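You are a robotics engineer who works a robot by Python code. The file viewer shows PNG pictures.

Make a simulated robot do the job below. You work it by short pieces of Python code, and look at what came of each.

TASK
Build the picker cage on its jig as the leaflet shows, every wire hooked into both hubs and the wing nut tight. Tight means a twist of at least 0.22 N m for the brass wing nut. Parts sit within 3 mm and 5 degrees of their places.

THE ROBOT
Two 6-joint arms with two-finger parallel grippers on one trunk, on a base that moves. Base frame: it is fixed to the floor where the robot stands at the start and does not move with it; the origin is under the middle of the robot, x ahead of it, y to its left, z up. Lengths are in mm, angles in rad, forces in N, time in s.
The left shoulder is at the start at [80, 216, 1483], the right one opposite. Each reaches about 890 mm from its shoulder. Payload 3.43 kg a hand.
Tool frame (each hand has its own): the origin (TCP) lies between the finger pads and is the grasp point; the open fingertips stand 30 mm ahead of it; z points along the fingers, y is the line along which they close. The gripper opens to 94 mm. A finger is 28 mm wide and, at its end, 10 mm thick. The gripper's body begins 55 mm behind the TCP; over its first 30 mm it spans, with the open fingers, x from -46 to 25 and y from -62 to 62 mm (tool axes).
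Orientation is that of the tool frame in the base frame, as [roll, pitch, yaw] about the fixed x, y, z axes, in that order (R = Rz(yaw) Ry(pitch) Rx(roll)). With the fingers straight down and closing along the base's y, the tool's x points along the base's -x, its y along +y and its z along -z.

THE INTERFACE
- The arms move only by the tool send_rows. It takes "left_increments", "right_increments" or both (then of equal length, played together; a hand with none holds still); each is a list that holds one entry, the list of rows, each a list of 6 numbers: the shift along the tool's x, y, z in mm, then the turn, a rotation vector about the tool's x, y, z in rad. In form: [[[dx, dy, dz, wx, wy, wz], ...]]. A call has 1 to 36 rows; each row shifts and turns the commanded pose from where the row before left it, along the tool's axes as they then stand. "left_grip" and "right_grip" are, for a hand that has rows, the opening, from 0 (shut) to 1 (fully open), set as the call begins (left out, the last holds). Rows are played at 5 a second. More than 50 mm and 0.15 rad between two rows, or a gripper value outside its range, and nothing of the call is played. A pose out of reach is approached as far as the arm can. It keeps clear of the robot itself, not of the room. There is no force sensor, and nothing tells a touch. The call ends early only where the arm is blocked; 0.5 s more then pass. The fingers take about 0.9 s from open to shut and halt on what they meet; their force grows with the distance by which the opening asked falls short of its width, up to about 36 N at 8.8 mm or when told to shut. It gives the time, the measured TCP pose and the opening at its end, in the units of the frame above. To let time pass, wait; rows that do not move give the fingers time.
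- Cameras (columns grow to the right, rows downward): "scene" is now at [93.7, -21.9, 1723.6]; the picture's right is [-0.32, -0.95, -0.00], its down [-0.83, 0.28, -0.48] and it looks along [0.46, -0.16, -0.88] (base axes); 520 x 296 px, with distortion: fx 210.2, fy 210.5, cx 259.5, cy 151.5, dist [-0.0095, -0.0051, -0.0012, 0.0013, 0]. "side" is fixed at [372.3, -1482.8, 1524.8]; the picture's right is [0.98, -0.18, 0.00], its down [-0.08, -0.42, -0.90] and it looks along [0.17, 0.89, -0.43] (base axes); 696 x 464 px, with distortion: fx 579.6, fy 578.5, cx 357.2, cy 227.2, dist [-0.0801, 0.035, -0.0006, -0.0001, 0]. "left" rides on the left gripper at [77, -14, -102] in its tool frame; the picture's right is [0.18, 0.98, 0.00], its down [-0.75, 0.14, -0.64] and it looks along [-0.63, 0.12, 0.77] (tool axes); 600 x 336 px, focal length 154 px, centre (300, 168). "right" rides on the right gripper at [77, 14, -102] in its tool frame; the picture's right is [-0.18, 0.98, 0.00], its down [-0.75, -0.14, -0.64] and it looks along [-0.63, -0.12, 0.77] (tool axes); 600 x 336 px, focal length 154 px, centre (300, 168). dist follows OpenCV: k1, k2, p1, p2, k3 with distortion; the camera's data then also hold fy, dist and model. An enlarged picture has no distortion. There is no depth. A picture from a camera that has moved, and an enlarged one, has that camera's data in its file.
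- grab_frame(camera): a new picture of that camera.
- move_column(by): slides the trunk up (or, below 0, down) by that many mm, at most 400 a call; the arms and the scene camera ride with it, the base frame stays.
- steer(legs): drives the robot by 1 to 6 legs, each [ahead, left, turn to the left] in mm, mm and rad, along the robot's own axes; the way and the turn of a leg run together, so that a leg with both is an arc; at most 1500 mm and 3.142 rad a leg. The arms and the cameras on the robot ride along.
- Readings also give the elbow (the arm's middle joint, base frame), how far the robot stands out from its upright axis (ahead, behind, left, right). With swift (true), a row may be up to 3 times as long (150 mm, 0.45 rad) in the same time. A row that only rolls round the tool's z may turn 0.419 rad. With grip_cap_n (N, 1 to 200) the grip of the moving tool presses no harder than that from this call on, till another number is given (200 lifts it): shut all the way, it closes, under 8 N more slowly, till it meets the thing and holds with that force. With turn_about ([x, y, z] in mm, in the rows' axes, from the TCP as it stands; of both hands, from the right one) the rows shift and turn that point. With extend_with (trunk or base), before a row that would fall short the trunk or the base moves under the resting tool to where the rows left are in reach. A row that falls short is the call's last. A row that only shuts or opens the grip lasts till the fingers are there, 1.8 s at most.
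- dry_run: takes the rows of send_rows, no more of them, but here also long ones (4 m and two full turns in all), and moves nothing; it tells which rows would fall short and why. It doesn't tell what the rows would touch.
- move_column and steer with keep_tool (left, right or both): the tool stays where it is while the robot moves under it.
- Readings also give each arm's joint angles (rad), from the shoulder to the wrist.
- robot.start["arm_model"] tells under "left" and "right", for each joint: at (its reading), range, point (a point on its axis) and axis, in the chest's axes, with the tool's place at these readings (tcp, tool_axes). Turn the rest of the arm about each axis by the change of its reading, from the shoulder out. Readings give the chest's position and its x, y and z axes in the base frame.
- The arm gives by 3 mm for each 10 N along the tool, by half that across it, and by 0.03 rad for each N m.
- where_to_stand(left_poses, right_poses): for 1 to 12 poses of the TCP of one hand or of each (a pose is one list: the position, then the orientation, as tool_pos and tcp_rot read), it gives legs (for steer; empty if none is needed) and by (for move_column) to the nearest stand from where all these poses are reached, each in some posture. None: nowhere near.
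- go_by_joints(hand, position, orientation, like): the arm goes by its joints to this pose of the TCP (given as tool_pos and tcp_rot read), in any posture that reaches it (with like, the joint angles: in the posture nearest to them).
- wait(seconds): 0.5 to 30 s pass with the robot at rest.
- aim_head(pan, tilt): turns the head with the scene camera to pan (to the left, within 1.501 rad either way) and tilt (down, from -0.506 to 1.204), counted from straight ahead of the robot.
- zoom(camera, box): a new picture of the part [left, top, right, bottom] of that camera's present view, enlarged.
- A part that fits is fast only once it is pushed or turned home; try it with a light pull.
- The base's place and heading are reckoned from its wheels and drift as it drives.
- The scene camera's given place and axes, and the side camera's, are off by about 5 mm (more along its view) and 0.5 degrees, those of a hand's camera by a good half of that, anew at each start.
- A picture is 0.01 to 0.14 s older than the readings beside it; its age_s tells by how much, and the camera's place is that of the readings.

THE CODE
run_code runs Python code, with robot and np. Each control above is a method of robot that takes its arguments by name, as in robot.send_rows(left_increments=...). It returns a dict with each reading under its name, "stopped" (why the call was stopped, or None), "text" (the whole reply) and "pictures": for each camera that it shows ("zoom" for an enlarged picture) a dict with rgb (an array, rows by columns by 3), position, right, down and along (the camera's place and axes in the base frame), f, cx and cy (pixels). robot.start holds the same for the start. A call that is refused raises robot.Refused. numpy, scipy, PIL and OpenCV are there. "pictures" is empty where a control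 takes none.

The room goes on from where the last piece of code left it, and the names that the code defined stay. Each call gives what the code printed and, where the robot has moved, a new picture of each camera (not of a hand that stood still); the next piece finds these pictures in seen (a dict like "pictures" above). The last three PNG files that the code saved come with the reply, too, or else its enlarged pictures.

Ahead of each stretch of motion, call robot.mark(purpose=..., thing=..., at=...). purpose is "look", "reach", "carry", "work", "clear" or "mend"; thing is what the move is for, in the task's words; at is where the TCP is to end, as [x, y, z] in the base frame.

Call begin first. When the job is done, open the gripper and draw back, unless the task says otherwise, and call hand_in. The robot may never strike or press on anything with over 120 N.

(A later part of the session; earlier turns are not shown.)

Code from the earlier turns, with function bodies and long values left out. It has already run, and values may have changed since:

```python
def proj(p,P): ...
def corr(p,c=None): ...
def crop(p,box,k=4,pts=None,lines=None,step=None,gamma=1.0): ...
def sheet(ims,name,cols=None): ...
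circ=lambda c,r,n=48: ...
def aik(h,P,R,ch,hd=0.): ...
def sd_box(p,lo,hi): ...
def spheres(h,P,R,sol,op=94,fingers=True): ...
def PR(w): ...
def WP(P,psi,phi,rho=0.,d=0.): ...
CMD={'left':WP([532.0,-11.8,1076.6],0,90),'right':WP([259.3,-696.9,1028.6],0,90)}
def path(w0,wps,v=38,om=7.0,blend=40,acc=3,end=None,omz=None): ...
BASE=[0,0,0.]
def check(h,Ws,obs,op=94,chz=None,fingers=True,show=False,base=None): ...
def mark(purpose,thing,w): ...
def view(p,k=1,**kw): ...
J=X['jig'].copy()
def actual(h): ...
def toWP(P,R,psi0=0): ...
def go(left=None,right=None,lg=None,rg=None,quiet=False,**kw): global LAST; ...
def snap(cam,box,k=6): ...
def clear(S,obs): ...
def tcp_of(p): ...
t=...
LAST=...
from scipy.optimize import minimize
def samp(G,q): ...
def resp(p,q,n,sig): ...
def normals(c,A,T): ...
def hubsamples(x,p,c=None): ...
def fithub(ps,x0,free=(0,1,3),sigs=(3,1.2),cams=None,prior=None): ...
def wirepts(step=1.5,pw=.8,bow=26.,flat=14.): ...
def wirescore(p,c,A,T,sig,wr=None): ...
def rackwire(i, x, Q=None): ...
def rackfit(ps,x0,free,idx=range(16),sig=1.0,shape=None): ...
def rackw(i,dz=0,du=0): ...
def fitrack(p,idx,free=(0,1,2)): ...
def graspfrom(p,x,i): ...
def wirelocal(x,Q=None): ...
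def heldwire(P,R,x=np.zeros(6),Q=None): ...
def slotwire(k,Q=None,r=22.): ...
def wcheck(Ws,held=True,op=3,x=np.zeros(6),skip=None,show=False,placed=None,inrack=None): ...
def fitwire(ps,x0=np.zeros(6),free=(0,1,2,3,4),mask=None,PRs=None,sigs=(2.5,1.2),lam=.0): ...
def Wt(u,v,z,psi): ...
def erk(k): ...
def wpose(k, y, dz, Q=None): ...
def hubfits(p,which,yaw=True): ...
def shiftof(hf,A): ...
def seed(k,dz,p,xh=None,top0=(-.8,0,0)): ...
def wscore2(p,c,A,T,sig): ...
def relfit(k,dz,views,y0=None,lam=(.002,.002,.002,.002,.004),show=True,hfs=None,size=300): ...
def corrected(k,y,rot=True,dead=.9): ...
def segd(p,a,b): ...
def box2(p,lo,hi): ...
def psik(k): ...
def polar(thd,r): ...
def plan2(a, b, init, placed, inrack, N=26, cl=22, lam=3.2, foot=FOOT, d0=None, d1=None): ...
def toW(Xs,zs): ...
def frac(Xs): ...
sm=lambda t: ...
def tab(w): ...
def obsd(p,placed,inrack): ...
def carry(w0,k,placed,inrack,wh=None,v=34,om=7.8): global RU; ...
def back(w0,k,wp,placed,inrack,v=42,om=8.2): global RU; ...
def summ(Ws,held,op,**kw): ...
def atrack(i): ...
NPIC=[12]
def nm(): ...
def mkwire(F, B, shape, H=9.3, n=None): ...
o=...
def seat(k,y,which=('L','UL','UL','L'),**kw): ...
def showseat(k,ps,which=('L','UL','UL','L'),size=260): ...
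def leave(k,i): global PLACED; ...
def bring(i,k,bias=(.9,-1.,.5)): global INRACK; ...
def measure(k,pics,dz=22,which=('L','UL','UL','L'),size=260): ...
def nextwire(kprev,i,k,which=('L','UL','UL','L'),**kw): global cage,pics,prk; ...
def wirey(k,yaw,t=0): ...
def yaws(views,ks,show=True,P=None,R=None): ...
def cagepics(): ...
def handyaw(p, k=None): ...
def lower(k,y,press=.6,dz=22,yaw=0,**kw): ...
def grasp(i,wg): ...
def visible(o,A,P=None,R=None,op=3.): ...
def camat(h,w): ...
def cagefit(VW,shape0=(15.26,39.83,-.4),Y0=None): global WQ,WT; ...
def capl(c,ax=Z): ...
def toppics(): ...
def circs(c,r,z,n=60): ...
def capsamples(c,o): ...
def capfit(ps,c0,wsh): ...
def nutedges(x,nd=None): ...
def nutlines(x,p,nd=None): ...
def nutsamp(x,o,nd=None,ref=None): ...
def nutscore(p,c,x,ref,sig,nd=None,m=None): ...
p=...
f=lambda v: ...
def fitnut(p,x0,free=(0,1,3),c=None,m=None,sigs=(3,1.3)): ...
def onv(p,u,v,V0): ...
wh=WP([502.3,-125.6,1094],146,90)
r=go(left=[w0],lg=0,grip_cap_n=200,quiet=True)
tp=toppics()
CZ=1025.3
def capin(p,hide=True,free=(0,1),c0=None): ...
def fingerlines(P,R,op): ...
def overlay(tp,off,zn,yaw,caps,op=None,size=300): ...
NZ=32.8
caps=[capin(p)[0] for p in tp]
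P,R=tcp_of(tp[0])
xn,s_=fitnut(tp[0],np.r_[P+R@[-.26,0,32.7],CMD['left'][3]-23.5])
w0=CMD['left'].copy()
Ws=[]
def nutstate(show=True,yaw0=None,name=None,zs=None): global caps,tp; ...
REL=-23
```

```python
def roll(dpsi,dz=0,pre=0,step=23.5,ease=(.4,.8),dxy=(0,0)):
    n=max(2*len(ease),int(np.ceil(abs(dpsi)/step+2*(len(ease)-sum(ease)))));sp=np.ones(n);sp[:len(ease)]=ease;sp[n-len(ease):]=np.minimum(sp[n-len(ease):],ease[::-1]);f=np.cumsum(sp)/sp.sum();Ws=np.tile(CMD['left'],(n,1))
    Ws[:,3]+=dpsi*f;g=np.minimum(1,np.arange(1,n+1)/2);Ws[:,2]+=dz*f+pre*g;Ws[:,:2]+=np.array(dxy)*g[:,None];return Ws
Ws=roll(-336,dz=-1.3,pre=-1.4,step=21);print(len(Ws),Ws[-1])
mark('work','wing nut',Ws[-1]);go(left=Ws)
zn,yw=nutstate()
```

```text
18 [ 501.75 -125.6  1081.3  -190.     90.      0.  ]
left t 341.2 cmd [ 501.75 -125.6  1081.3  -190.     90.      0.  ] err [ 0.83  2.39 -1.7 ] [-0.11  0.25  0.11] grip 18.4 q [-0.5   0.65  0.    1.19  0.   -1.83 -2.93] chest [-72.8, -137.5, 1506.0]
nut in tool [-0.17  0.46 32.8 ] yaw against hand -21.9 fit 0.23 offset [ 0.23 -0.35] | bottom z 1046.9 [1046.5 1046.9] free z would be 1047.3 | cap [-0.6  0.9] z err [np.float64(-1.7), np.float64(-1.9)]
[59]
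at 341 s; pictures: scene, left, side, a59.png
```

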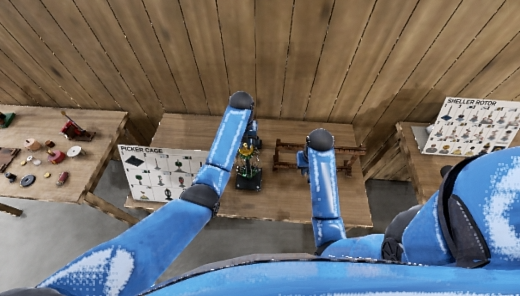

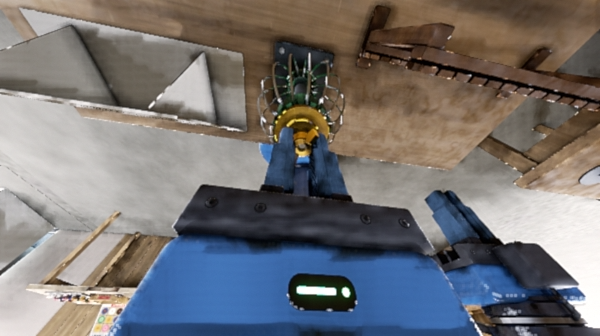

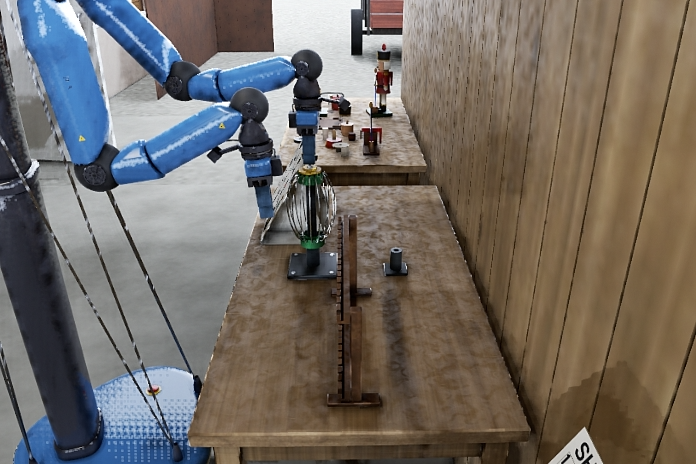

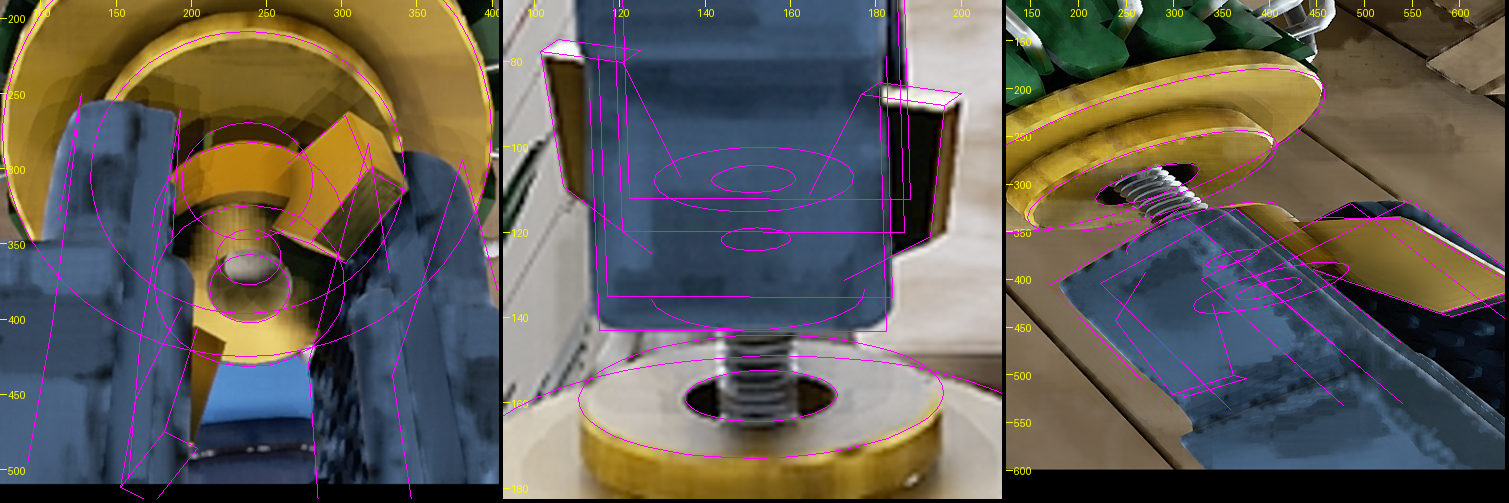

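```python
HIST=[(0,1050.4),(336,zn)]
def rewind(psi,dz=0,op=53):
    w0=CMD['left'].copy();mark('work','wing nut',w0+[0,0,dz,0,0,0]);r=go(left=[w0],lg=op,quiet=True);assert r['left_grip_width']>op-2.5
    go(left=roll(psi-w0[3],dz=dz,ease=(.5,)),quiet=True)
    p=snap('left',[262,105,345,190]);P,R=tcp_of(p);return p,P,R
def wingcheck(p,P,R,yaw):
    best=max((fitnut(p,np.r_[P+R@[0,0,NZ],yaw+d]) for d in (-8,0,8)),key=lambda r:r[1]);x=best[0];o=(x[3]-CMD['left'][3]+90)%180-90
    print('before gripping: nut in tool',(R.T@(x[:3]-P)).round(2),'wings against pads',round(o,1),'fit',round(best[1],2));return o,R.T@(x[:3]-P)
p,P,R=rewind(147,dz=-.5);o,t=wingcheck(p,P,R,yw);assert abs(o)<24 and np.linalg.norm(t[:2])<2
r=go(left=[CMD['left']],lg=0,quiet=True);print('grip',r['left_grip_width']);assert 17<r['left_grip_width']<21
Ws=roll(-338,dz=-3.5);mark('work','wing nut',Ws[-1]);go(left=Ws)
REL=o;zn,yw=nutstate();HIST.append((336+338,zn))
```

```text
before gripping: nut in tool [ 2.73 -0.08 32.79] wings against pads 0.2 fit 0.25
Traceback (most recent call last):
  File "code152", line 9, in <module>
    p,P,R=rewind(147,dz=-.5);o,t=wingcheck(p,P,R,yw);assert abs(o)<24 and np.linalg.norm(t[:2])<2
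                                                            ^^^^^^^^^^^^^^^^^^^^^^^^^^^^^^^^^^^^^
AssertionError
at 346 s; pictures: scene, left, side, 1653_zoom.png, 1654_zoom.png
```

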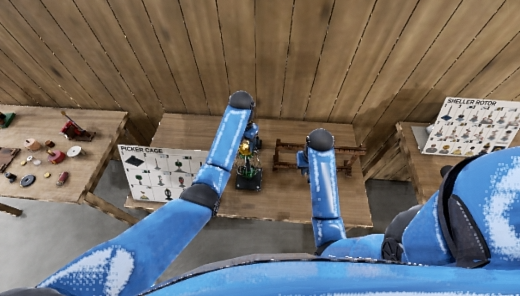

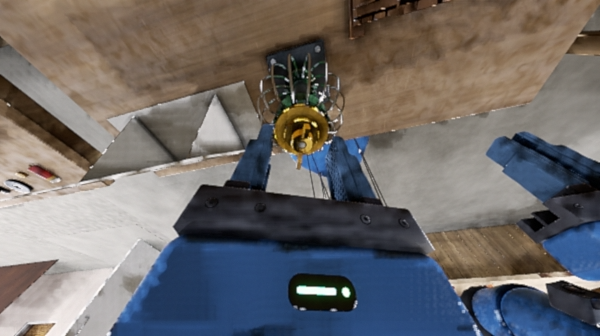

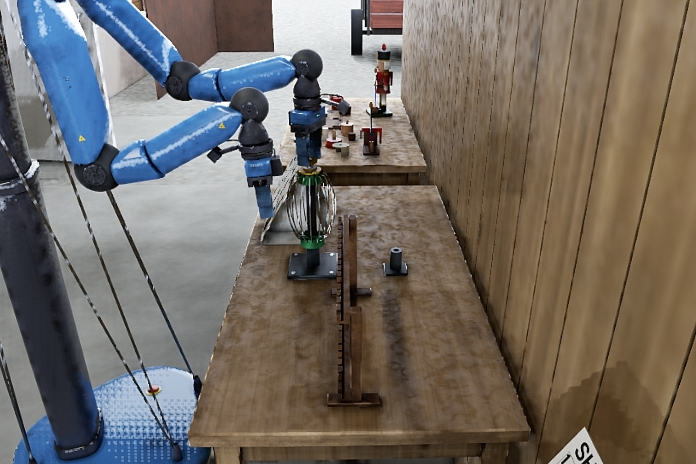

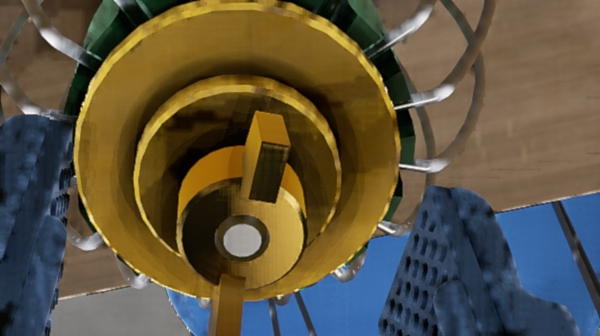

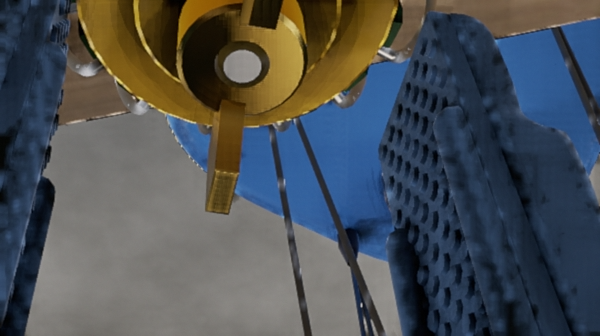

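```python
tp=toppics();caps=[capin(p)[0] for p in tp]
for p,cc in list(zip(tp,caps))[:3]:
    best=max((fitnut(p,np.r_[cc[:2],z,147.2],free=(2,3),sigs=(2,1.2)) for z in np.arange(1038,1048,1.5)),key=lambda r:r[1]);print(p['cam'],best[0].round(1),round(best[1],2))
P,R=tcp_of(tp[0]);x,s_=fitnut(tp[0],np.r_[caps[0][:2],1042,147],free=(0,1,2,3));print(x.round(1),s_,(R.T@(x[:3]-P)).round(1))
sheet([crop(tp[0],[100,150,400,450],2,gamma=.8),crop(tp[1],[70,60,240,230],3.6,gamma=.8),crop(tp[2],[100,150,650,550],1.5,gamma=.8)],'d4.png')
```

```text
left [ 503.8 -122.7 1040.7  149. ] 0.21
side [ 502.9 -122.6 1040.8  152.2] 0.22
right [ 505.7 -122.4 1041.2  145. ] 0.17
[ 503.5 -123.3 1040.6  146.9] 0.30420530790280154 [ 0.   0.6 38.4]
at 346 s; pictures: none, as the robot has not moved
```

View /workdir/runs/start0/d4.png

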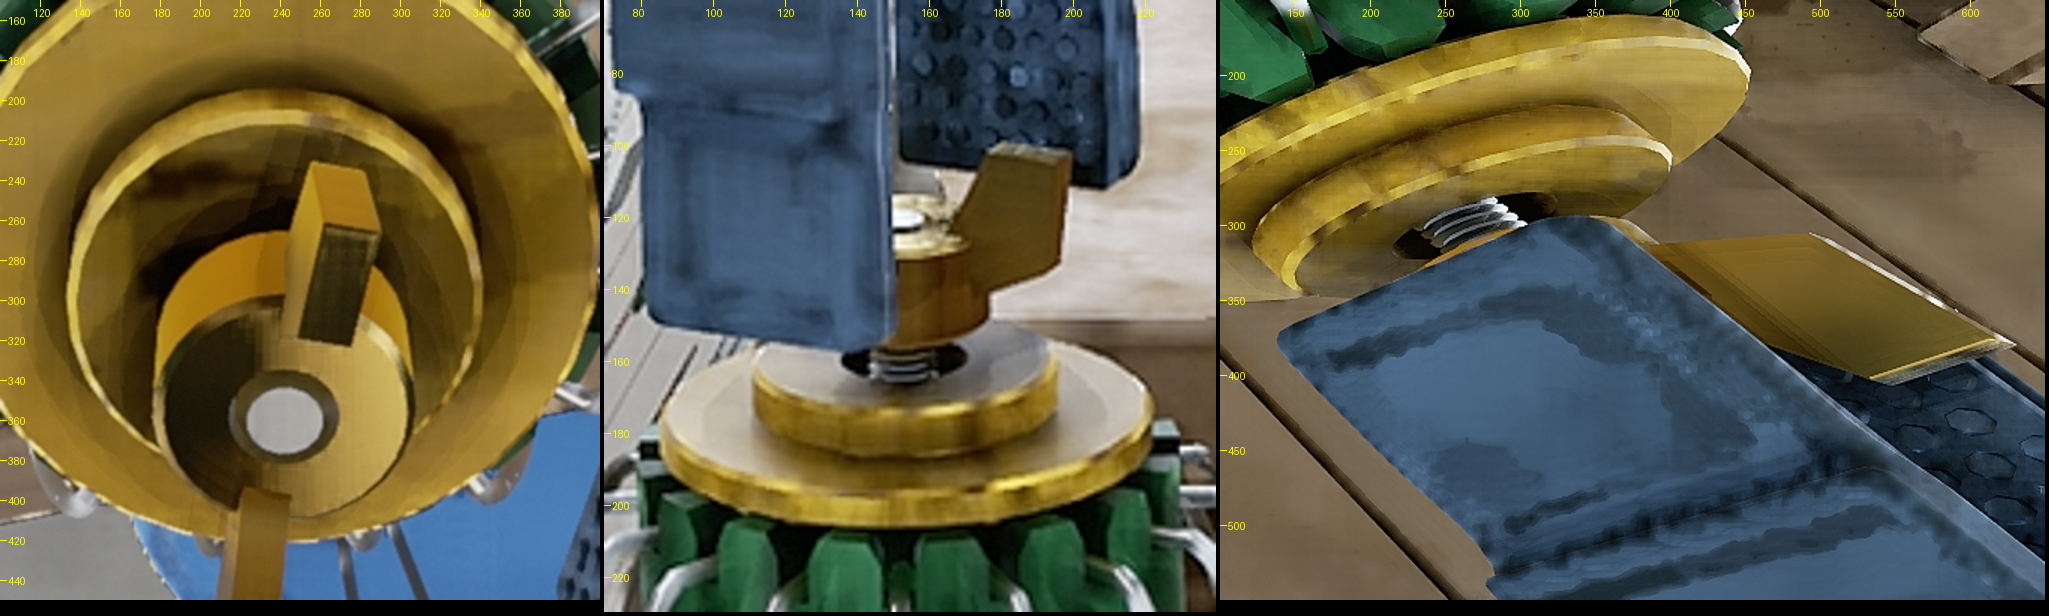

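```python
w0=CMD['left'].copy();Ws=np.array([w0-[0,0,z,0,0,0] for z in (2,4.6,6)]);mark('reach','wing nut',Ws[-1]);go(left=Ws,lg=34,quiet=True)
r=go(left=[CMD['left']],lg=0,quiet=True);print('grip',r['left_grip_width']);assert 17<r['left_grip_width']<21
NZ=32.5;REL=0;z0,_=nutstate(show=False)
Ws=roll(-338,dz=-1.3,pre=-1.2,step=22);mark('work','wing nut',Ws[-1]);go(left=Ws)
zn,yw=nutstate();HIST=[(0,z0),(338,zn)]
```

```text
grip 19.8
nut in tool [ 0.02 -0.07 32.5 ] yaw against hand 0.0 fit 0.26 offset [-1.85  0.19] | bottom z 1040.9 [1040.9 1041.3] free z would be 1041.1 | cap [-0.3  1. ] z err [np.float64(0.6), np.float64(0.4)]
left t 351.2 cmd [ 501.75 -125.6  1072.3  -191.     90.      0.  ] err [1.32 0.79 1.4 ] [-0.08  0.07 -0.27] grip 19.8 q [-0.51  0.65  0.    1.16  0.   -1.81 -2.95] chest [-73.6, -138.8, 1504.7]
nut in tool [ 0.14 -0.06 32.5 ] yaw against hand 0.1 fit 0.26 offset [ 0.14 -0.49] | bottom z 1040.2 [1039.6 1040.2] free z would be 1038.6 | cap [-0.4  0.8] z err [np.float64(1.4), np.float64(0.6)]
[60]
at 351 s; pictures: scene, left, side, a60.png
```

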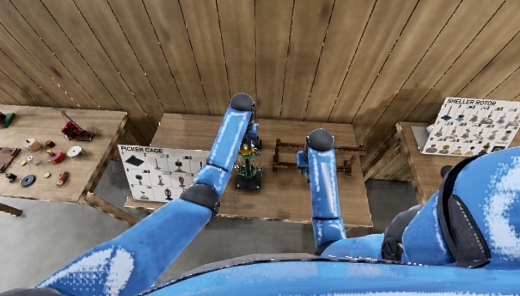

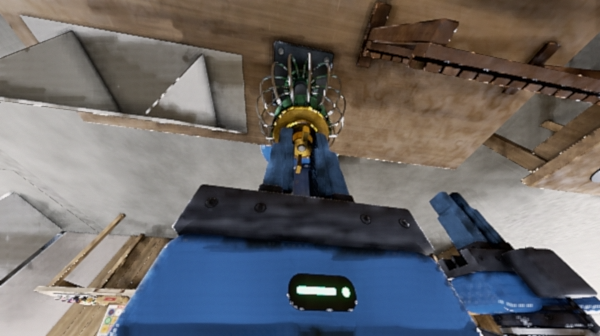

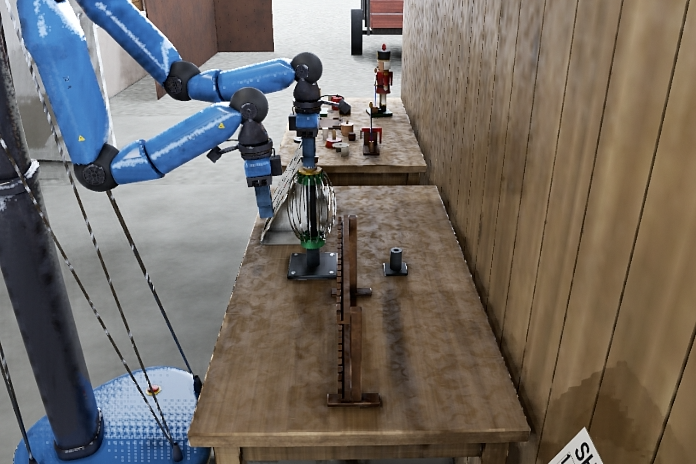

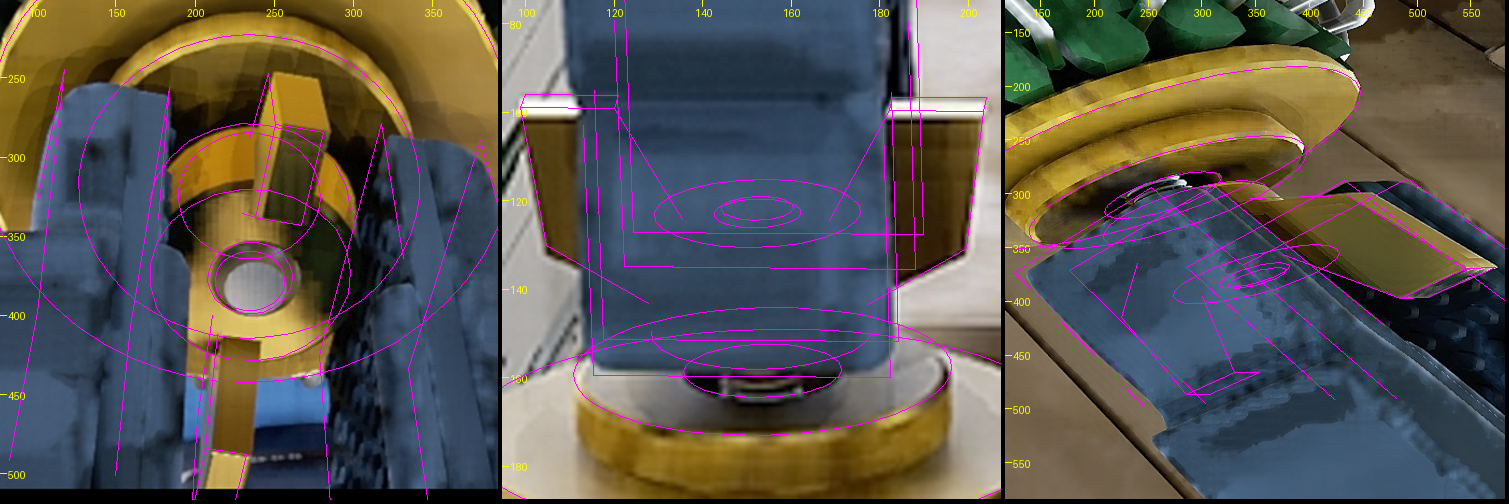

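```python
def gapnow(yaw,z0):
    global tp,caps
    tp=toppics();caps=[capin(p)[0] for p in tp[:3]];P,R=tcp_of(tp[0]);o=[]
    x,s_=max((fitnut(tp[0],np.r_[P[:2],z0+dz,yaw],free=(0,1,2,3),sigs=(2,1.2)) for dz in (-1,0,1)),key=lambda r:r[1]);t=R.T@(x[:3]-P);off=(x[3]-CMD['left'][3]+90)%180-90
    for p,cc in list(zip(tp,caps))[1:3]:
        g=np.arange(-2,2.01,.1)+z0;c=corr(p);rf=nutsamp(np.r_[cc[:2],z0,x[3]],c['position'])[2];o.append(g[np.argmax([nutscore(p,c,np.r_[cc[:2],z,x[3]],rf,1.2) for z in g])])
    print('open: nut in tool',t.round(2),'wings against pads',round(off,1),'fit',round(s_,2),'bottom z by side, right',np.round(o,1));return off,t,x[3]
p,P,R=rewind(149,dz=.7);o,t,yw=gapnow(169,1039.7);assert -25<o<25 and np.linalg.norm(t[:2])<1.8 and 31<t[2]<34.5
OPEN=[tp];NZ=32.3
r=go(left=[CMD['left']],lg=0,quiet=True);print('grip',r['left_grip_width']);assert 17<r['left_grip_width']<21
Ws=roll(-340,dz=-1.2,pre=-.4);mark('work','wing nut',Ws[-1]);go(left=Ws)
REL=o;zn,yw=nutstate();HIST.append((678,zn))
```

```text
open: nut in tool [-0.8   0.32 31.3 ] wings against pads 19.9 fit 0.3 bottom z by side, right [1039.6 1040.3]
grip 18.3
left t 360.4 cmd [ 501.75 -125.6  1071.4  -191.     90.      0.  ] err [1.02 1.09 0.1 ] [ 0.03 -0.01  0.08] grip 18.3 q [-0.51  0.64  0.    1.17  0.   -1.81 -2.94] chest [-73.9, -138.1, 1504.6]
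nut in tool [-1.56  0.26 32.3 ] yaw against hand 20.8 fit 0.25 offset [-0.97 -0.54] | bottom z 1038.9 [1038.5 1039.1] free z would be 1037.9 | cap [-0.5  1. ] z err [np.float64(0.1), np.float64(-1.2)]
[61]
at 360 s; pictures: scene, left, side, a61.png
```

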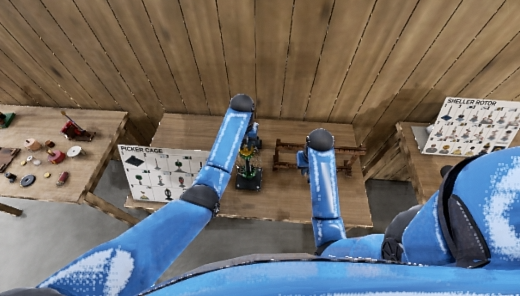

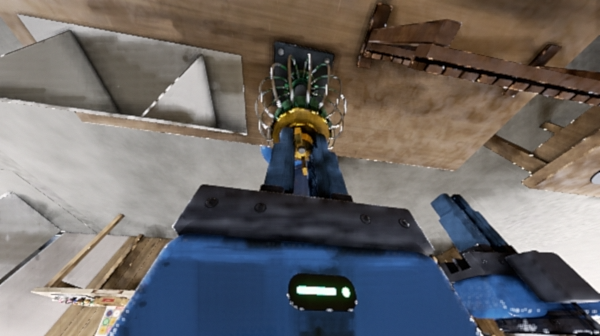

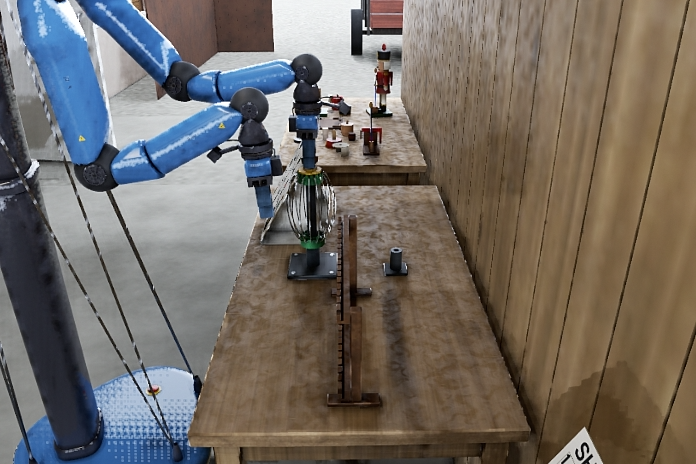

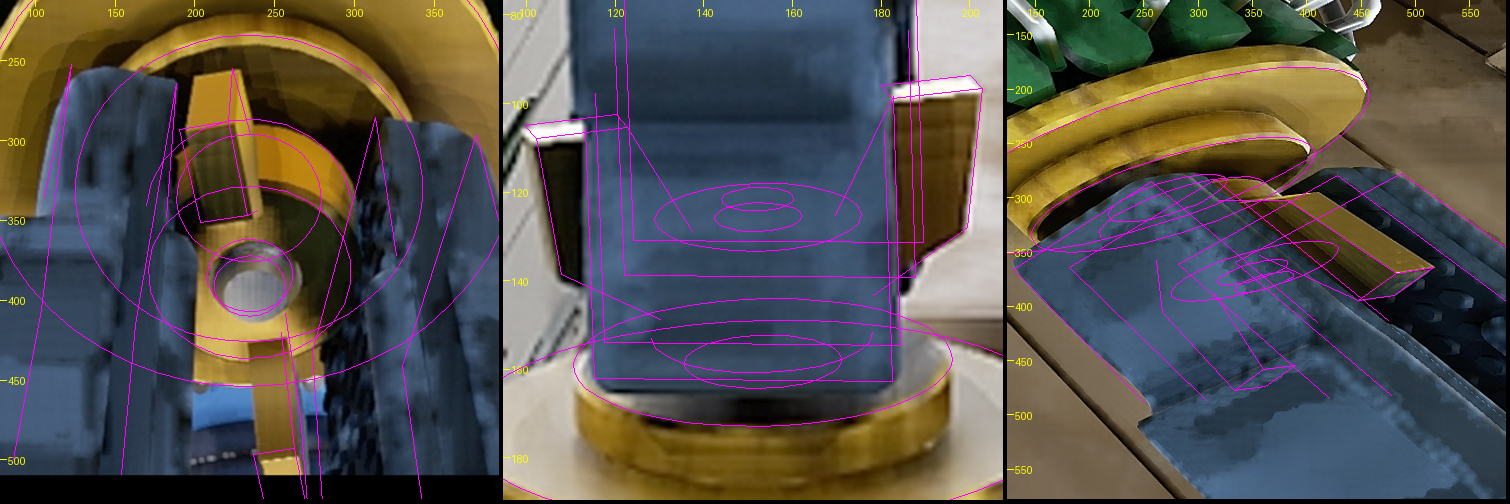

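```python
def centre(t,zt=32.6,k=.8):
    # small shift onto the nut's axis and to the gripping height, done while the fingers close
    R=PR(CMD['left'])[1];w=CMD['left'].copy();w[:3]+=R@np.array([t[0]*k,(t[1]-.2)*k,(t[2]-zt)*k]);return w
p,P,R=rewind(33,dz=1.6);o,t,yw=gapnow(9.8,1038.5);assert -26<o<25 and np.linalg.norm(t[:2])<1.8 and 31<t[2]<34.5
OPEN.append(tp);NZ=t[2]
sheet([crop(tp[0],[100,150,400,450],1.6,gamma=.8),crop(tp[1],[70,70,240,220],3.2,gamma=.8),crop(tp[2],[100,170,550,470],1.6,gamma=.8)],'d5.png')
r=go(left=[CMD['left']],lg=0,quiet=True);print('grip',r['left_grip_width']);assert 17<r['left_grip_width']<21
Ws=roll(-224,dz=-.8,pre=-.3);mark('work','wing nut',Ws[-1]);go(left=Ws)
REL=o;zn,yw=nutstate(show=False);HIST.append((902,zn))
```

```text
open: nut in tool [-0.22 -0.09 31.84] wings against pads -23.4 fit 0.28 bottom z by side, right [1038.7 1038.9]
grip 18.5
left t 367.6 cmd [ 501.75 -125.6  1071.9  -191.     90.      0.  ] err [ 1.23  2.29 -0.4 ] [ 0.01 -0.12 -0.32] grip 18.5 q [-0.51  0.65  0.    1.16  0.   -1.81 -2.95] chest [-74.2, -138.0, 1504.6]
nut in tool [-0.25  0.24 31.84] yaw against hand -22.5 fit 0.23 offset [-2.11 -0.77] | bottom z 1037.86 [1037.7 1038.3] free z would be 1038.86 | cap [-0.2  0.7] z err [np.float64(-0.4), np.float64(-0.9)]
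at 368 s; pictures: scene, side, d5.png
```

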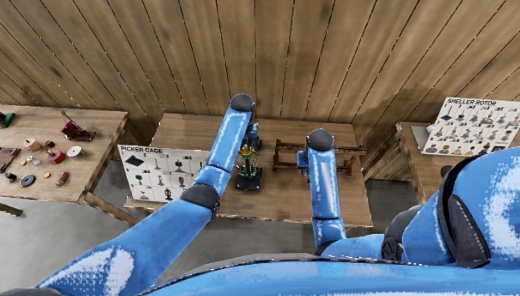

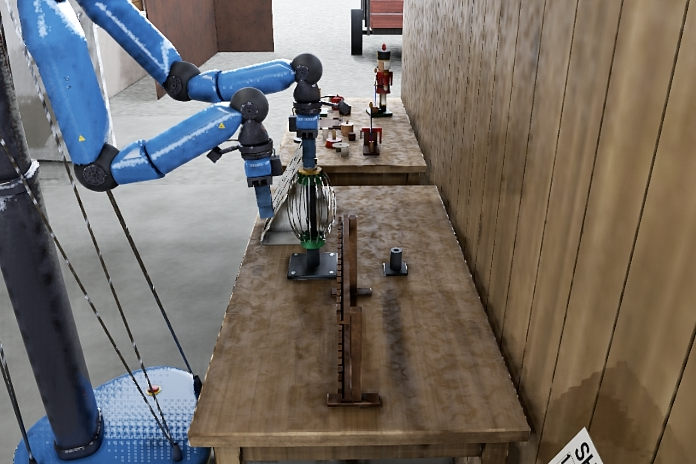

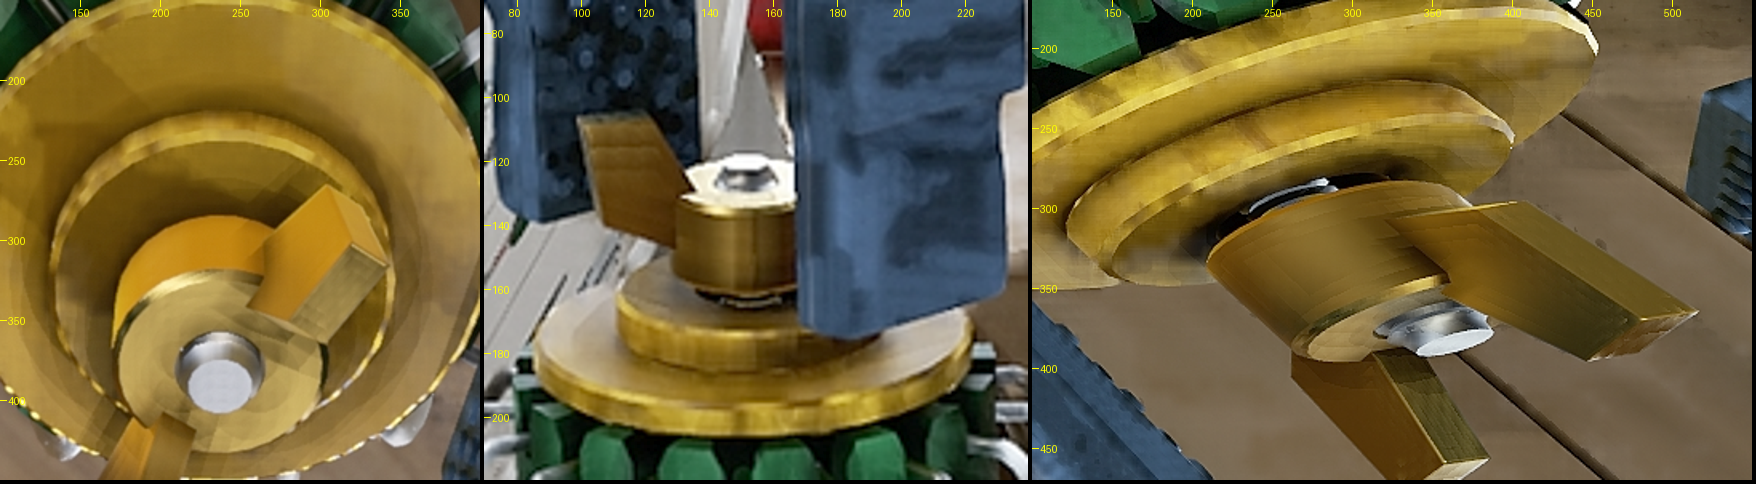

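```python
p,P,R=rewind(149,dz=.9);o,t,yw=gapnow(146.5,1037.8);assert -26<o<25 and np.linalg.norm(t[:2])<1.8 and 31<t[2]<34.5
OPEN.append(tp);NZ=t[2]
r=go(left=[CMD['left']],lg=0,quiet=True);print('grip',r['left_grip_width']);assert 17<r['left_grip_width']<21
Ws=roll(-340,dz=-1.15,pre=-.2);mark('work','wing nut',Ws[-1]);go(left=Ws)
REL=o;zn,yw=nutstate();HIST.append((1242,zn));print(actual('left'))
```

```text
open: nut in tool [-0.76  0.77 33.64] wings against pads -3.3 fit 0.29 bottom z by side, right [1037.9 1038.2]
grip 19.8
left t 376.9 cmd [ 501.75 -125.6  1071.45 -191.     90.      0.  ] err [ 1.83  1.79 -0.05] [-0.01  0.12  0.02] grip 19.8 q [-0.51  0.65  0.    1.16  0.   -1.81 -2.95] chest [-73.7, -138.1, 1504.6]
nut in tool [-1.16  0.08 33.64] yaw against hand -2.8 fit 0.25 offset [-0.84 -0.57] | bottom z 1037.01 [1036.6 1037. ] free z would be 1036.61 | cap [-0.7  0.8] z err [np.float64(-0.1), np.float64(-2.3)]
[62]
(array([ 1.83,  1.79, -0.05, -0.01,  0.12,  0.02]), array([ 2.49,  2.25, -2.33,  0.01,  0.23,  0.22]))
at 377 s; pictures: scene, side, a62.png
```

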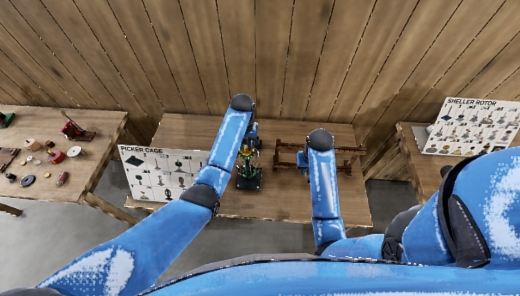

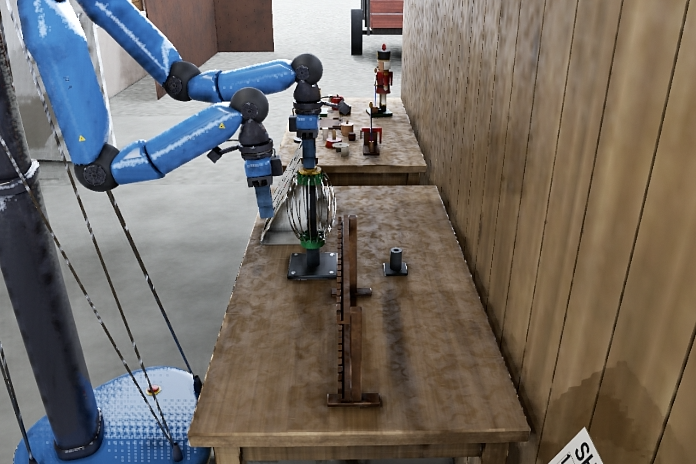

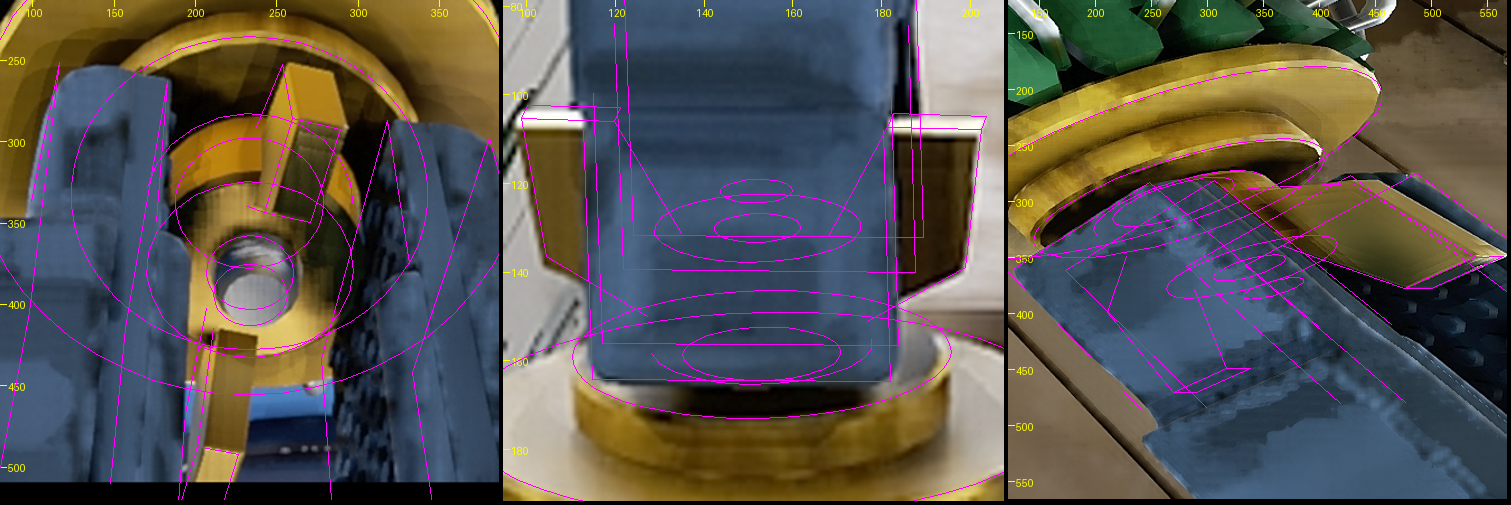

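```python
p,P,R=rewind(9.5,dz=-.2);o,t,yw=gapnow(-13.8,1036.7);OPEN.append(tp)
sheet([crop(tp[0],[100,150,400,450],1.6,gamma=.8),crop(tp[1],[90,90,220,220],4,gamma=.8),crop(tp[2],[120,200,500,440],2.2,gamma=.7)],'d6.png')
```

```text
open: nut in tool [-0.38 -0.81 32.32] wings against pads -23.5 fit 0.3 bottom z by side, right [1036.3 1037. ]
at 380 s; pictures: scene, left, side, d6.png
```

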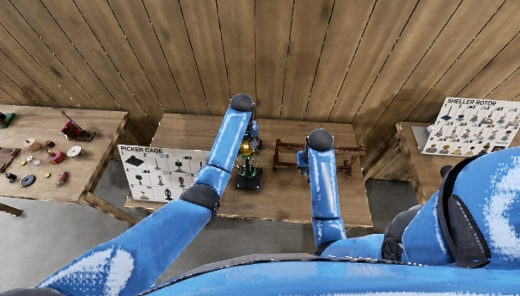

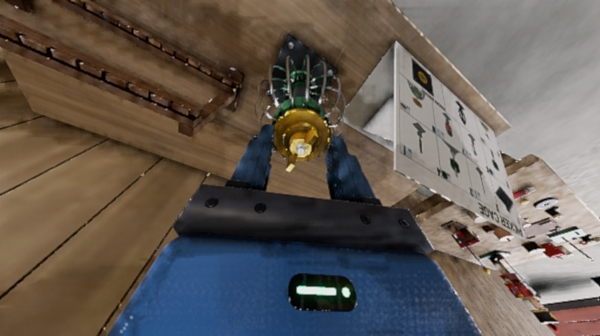

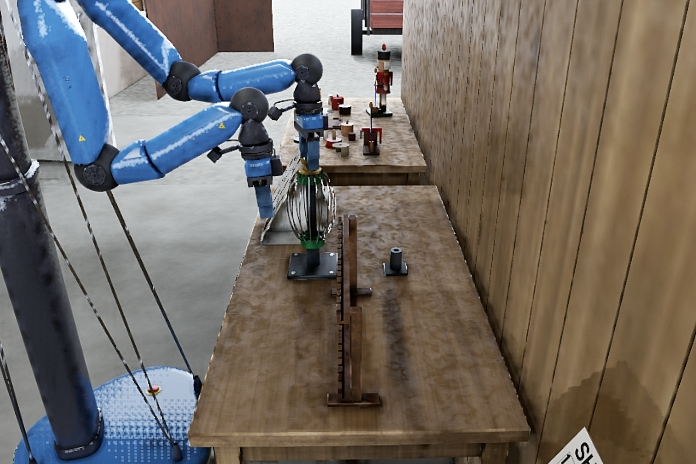

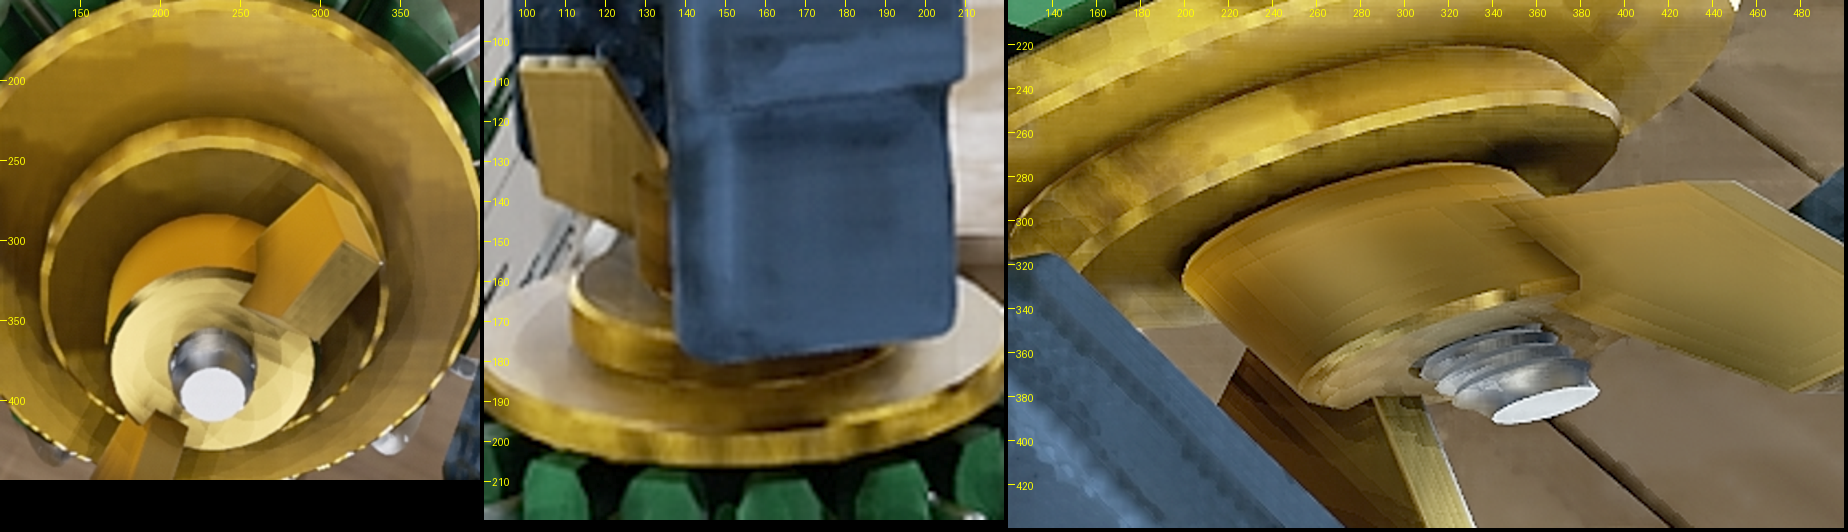

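```python
def gapfit(p,zn0):
    c=corr(p);cc=capin(p)[0];d=c['position'][:2]-cc[:2];a0=np.arctan2(d[1],d[0]);lat=np.array([-np.sin(a0),np.cos(a0),0])
    def ring(o,r,z,lo,hi):
        a=a0+np.radians(np.linspace(lo,hi,50));return np.c_[o[0]+r*np.cos(a),o[1]+r*np.sin(a),z+0*a],np.c_[-np.sin(a),np.cos(a),0*a]
    out=[];L=[]
    for r0,z0,lo,hi in ((17.3,1036.2,-80,105),(10.5,zn0,-88,80)):
        best=None
        for dz in (-.6,0,.6):
            def f(v,sig):
                A,T=ring(cc+lat*v[2],v[0],v[1],lo,hi);q,n=normals(c,A,T);return -np.sqrt(resp(p,q,n,sig)+1e-4).mean()
            v=np.array([r0,z0+dz,0.])
            for sig in (1.8,1.): so=minimize(f,v,args=(sig,),method='Nelder-Mead',options=dict(initial_simplex=np.vstack([v,v+np.eye(3)*.25])));v=so.x
            if best is None or so.fun<best[0]: best=(so.fun,v)
        v=best[1];out.append(v.round(2));L.append(ring(cc+lat*v[2],v[0],v[1],lo,hi)[0])
    print(out,'gap',round(out[1][1]-out[0][1],2));return crop(p,[120,220,420,380],3,gamma=.7,lines=L)
sheet([gapfit(OPEN[1][2],1038.6),gapfit(OPEN[-1][2],1036.7)],'d7.png')
```

```text
[array([  17.31, 1036.21,   -0.05]), array([   9.85, 1038.57,    0.12])] gap 2.36
[array([  17.51, 1036.29,   -0.01]), array([  10.12, 1036.77,   -0.14])] gap 0.48
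at 380 s; pictures: d7.png
```

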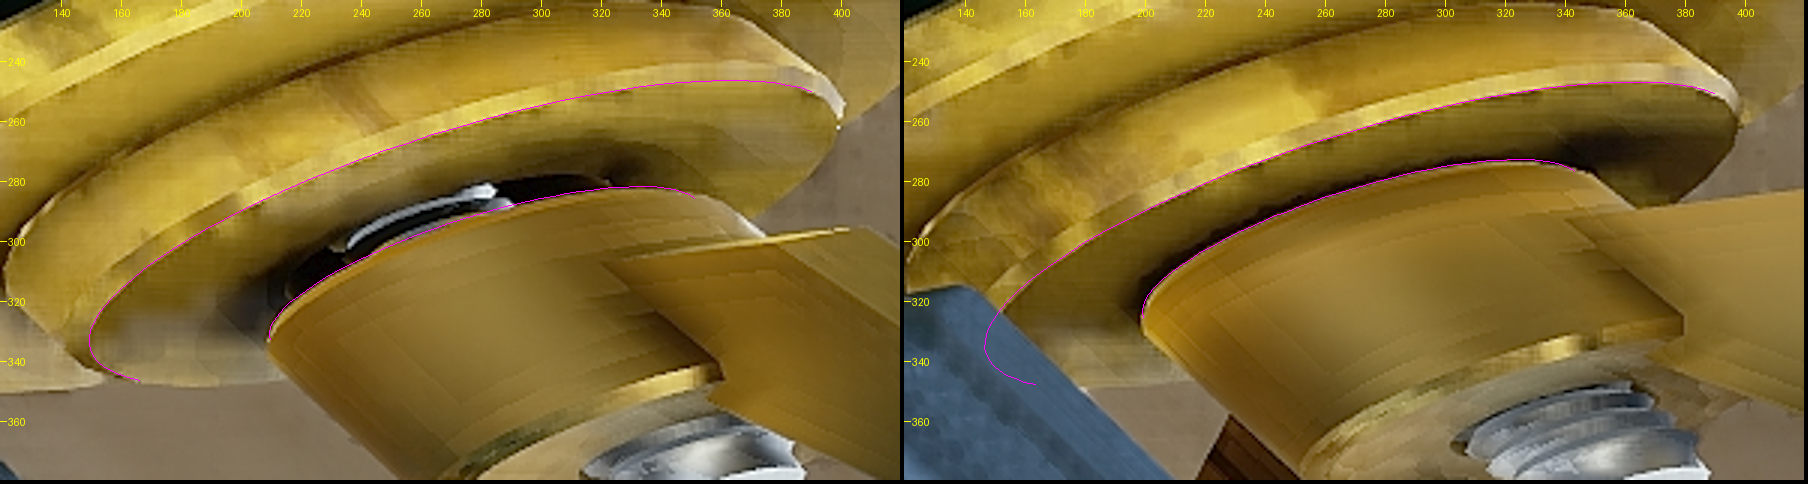

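```python
w=centre(t,zt=32.5,k=.7);NZ=32.4
r=go(left=[w],lg=0,grip_cap_n=24,quiet=True);r=LAST;print('grip',r['left_grip_width'])
if r['left_grip_width']>21.5: r=go(left=[w],quiet=True);print('grip',r['left_grip_width'])
assert 17<r['left_grip_width']<21.5
def slipcheck():
    p=snap('left',[262,105,345,190]);P,R=tcp_of(p);best=max((fitnut(p,np.r_[P+R@[0,0,NZ],CMD['left'][3]+d],sigs=(2,1.2)) for d in np.arange(-25,36,10)),key=lambda r:r[1]);x=best[0]
    hy=toWP(P,R,CMD['left'][3])[3];q=np.array(LAST['left_joint angles']);s=aik('left',*PR(CMD['left']),[BASE[0],BASE[1],LAST['chest position'][2]],BASE[2])[0]
    print('hand',round(CMD['left'][3],1),'wings against pads',round(x[3]-hy,1),'nut angle',round(x[3],1),'fit',round(best[1],2),'in tool',(R.T@(x[:3]-P)).round(2),'yaw err',[round(e[5],2) for e in actual('left')],'j7-j1 err deg',np.degrees(q-s)[[0,6]].round(2),'grip',LAST['left_grip_width']);return p,x
p0,x0=slipcheck()
Ws=roll(-125,dz=-.45,step=16);mark('work','wing nut',Ws[-1]);go(left=Ws,quiet=True)
p1,x1=slipcheck();sheet([crop(p,[100,30,400,380],1.5,gamma=.8,lines=nutlines(x,p)) for p,x in ((p0,x0),(p1,x1))],nm())
```

```text
grip 19.1
hand 9.5 wings against pads -23.0 nut angle -13.5 fit 0.24 in tool [ 0.6  -0.03 32.4 ] yaw err [np.float64(-0.11), np.float64(0.01)] j7-j1 err deg [ 0.18 -0.16] grip 19.1
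hand -115.5 wings against pads -22.4 nut angle -137.8 fit 0.21 in tool [ 0.64  0.17 32.4 ] yaw err [np.float64(0.04), np.float64(0.12)] j7-j1 err deg [ 0.29 -0.07] grip 18.7
at 385 s; pictures: scene, left, side, a63.png
```

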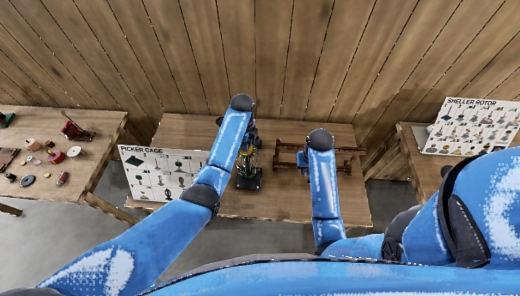

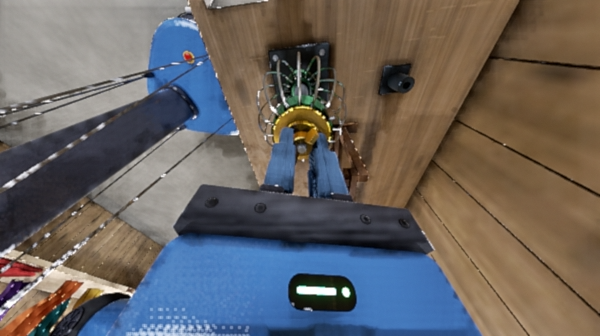

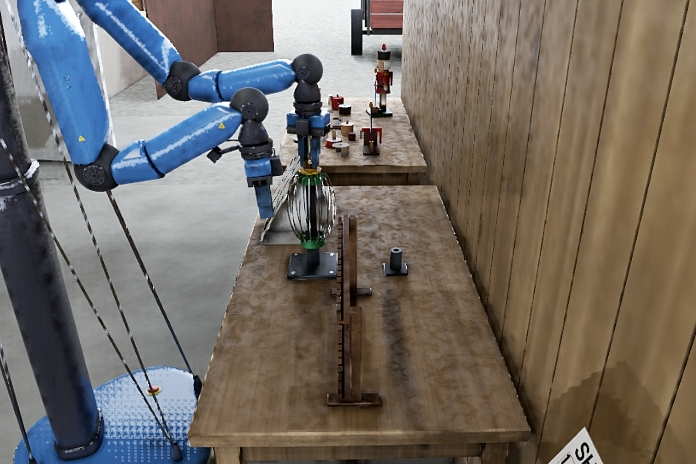

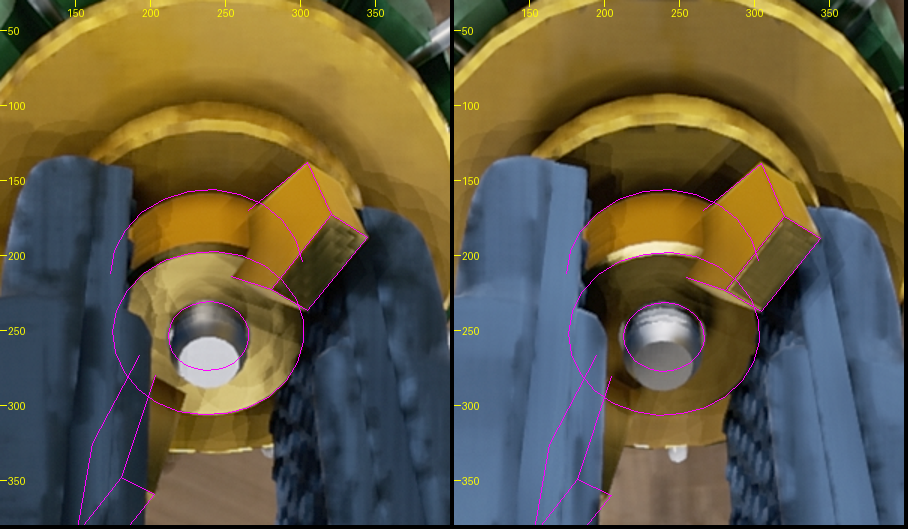

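```python
ims=[]
for step in (38,38):
    Ws=roll(-step,dz=-.12,step=10,ease=(.6,));mark('work','wing nut',Ws[-1]);go(left=Ws,quiet=True)
    p1,x1=slipcheck();ims.append(crop(p1,[100,30,400,380],1.5,gamma=.8,lines=nutlines(x1,p1)))
    if x1[3]-CMD['left'][3]>-19.5: break
sheet(ims,nm())
```

```text
hand -153.5 wings against pads -22.7 nut angle -176.2 fit 0.24 in tool [ 0.68 -0.02 32.4 ] yaw err [np.float64(-0.01), np.float64(-0.0)] j7-j1 err deg [ 0.06 -0.17] grip 18.7
hand -191.5 wings against pads -21.7 nut angle -213.1 fit 0.22 in tool [ 0.73  0.29 32.4 ] yaw err [np.float64(0.0), np.float64(0.16)] j7-j1 err deg [ 0.06 -0.04] grip 18.7
at 387 s; pictures: scene, left, side, a64.png
```

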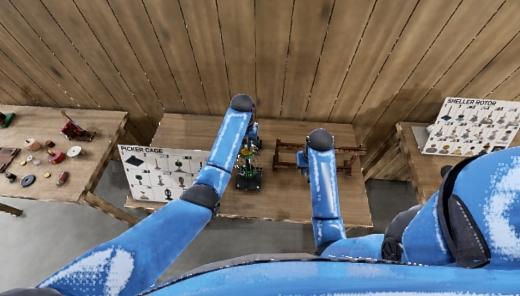

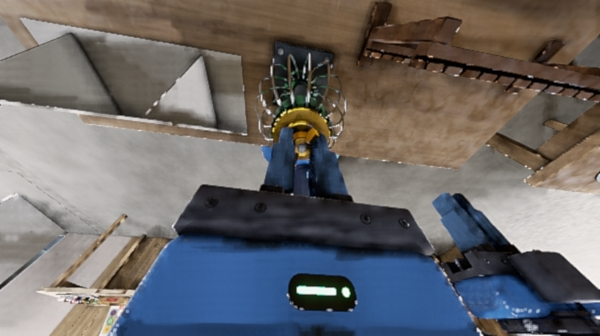

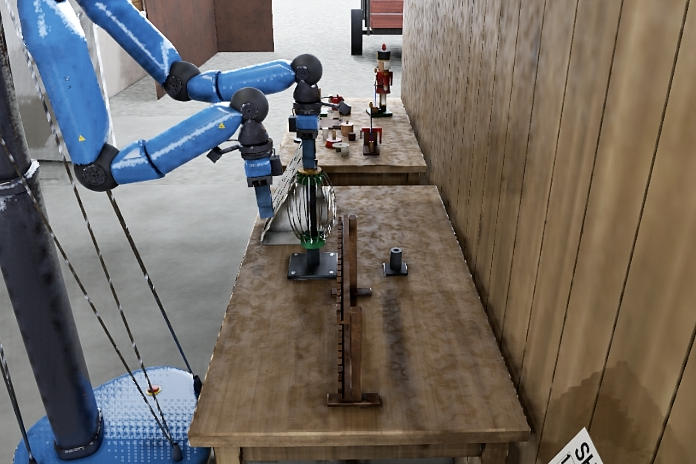

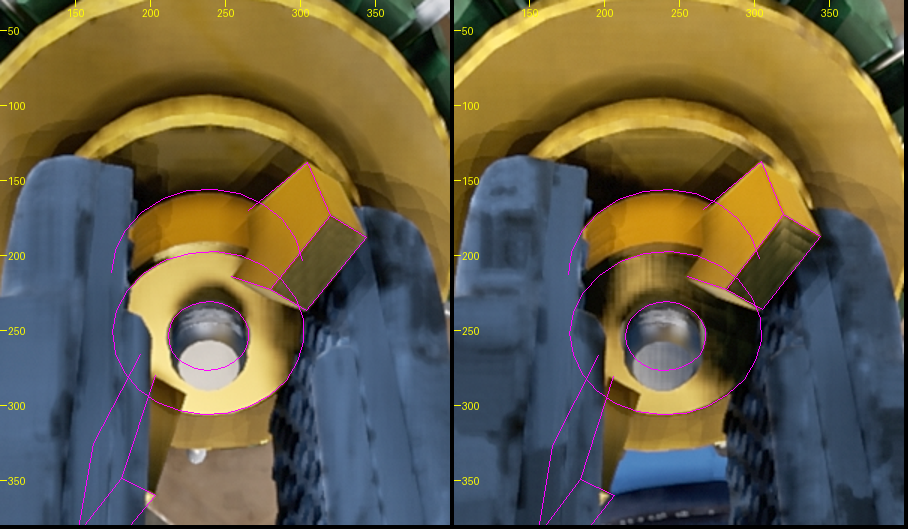

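```python
p,P,R=rewind(-10,dz=0);o,t,yw=gapnow(-33.1,1036.0);OPEN.append(tp)
im=gapfit(tp[2],1036.3)
sheet([crop(tp[0],[100,150,400,450],1.6,gamma=.8),crop(tp[1],[70,90,240,230],3.4,gamma=.8),crop(tp[2],[20,120,500,440],1.6,gamma=.7)],'d8.png')
```

```text
open: nut in tool [ 0.13  0.4  32.03] wings against pads -24.1 fit 0.32 bottom z by side, right [1035.7 1036.3]
[array([  17.57, 1036.3 ,    0.2 ]), array([  10.67, 1036.38,    0.41])] gap 0.08
at 390 s; pictures: scene, left, side, d8.png
```

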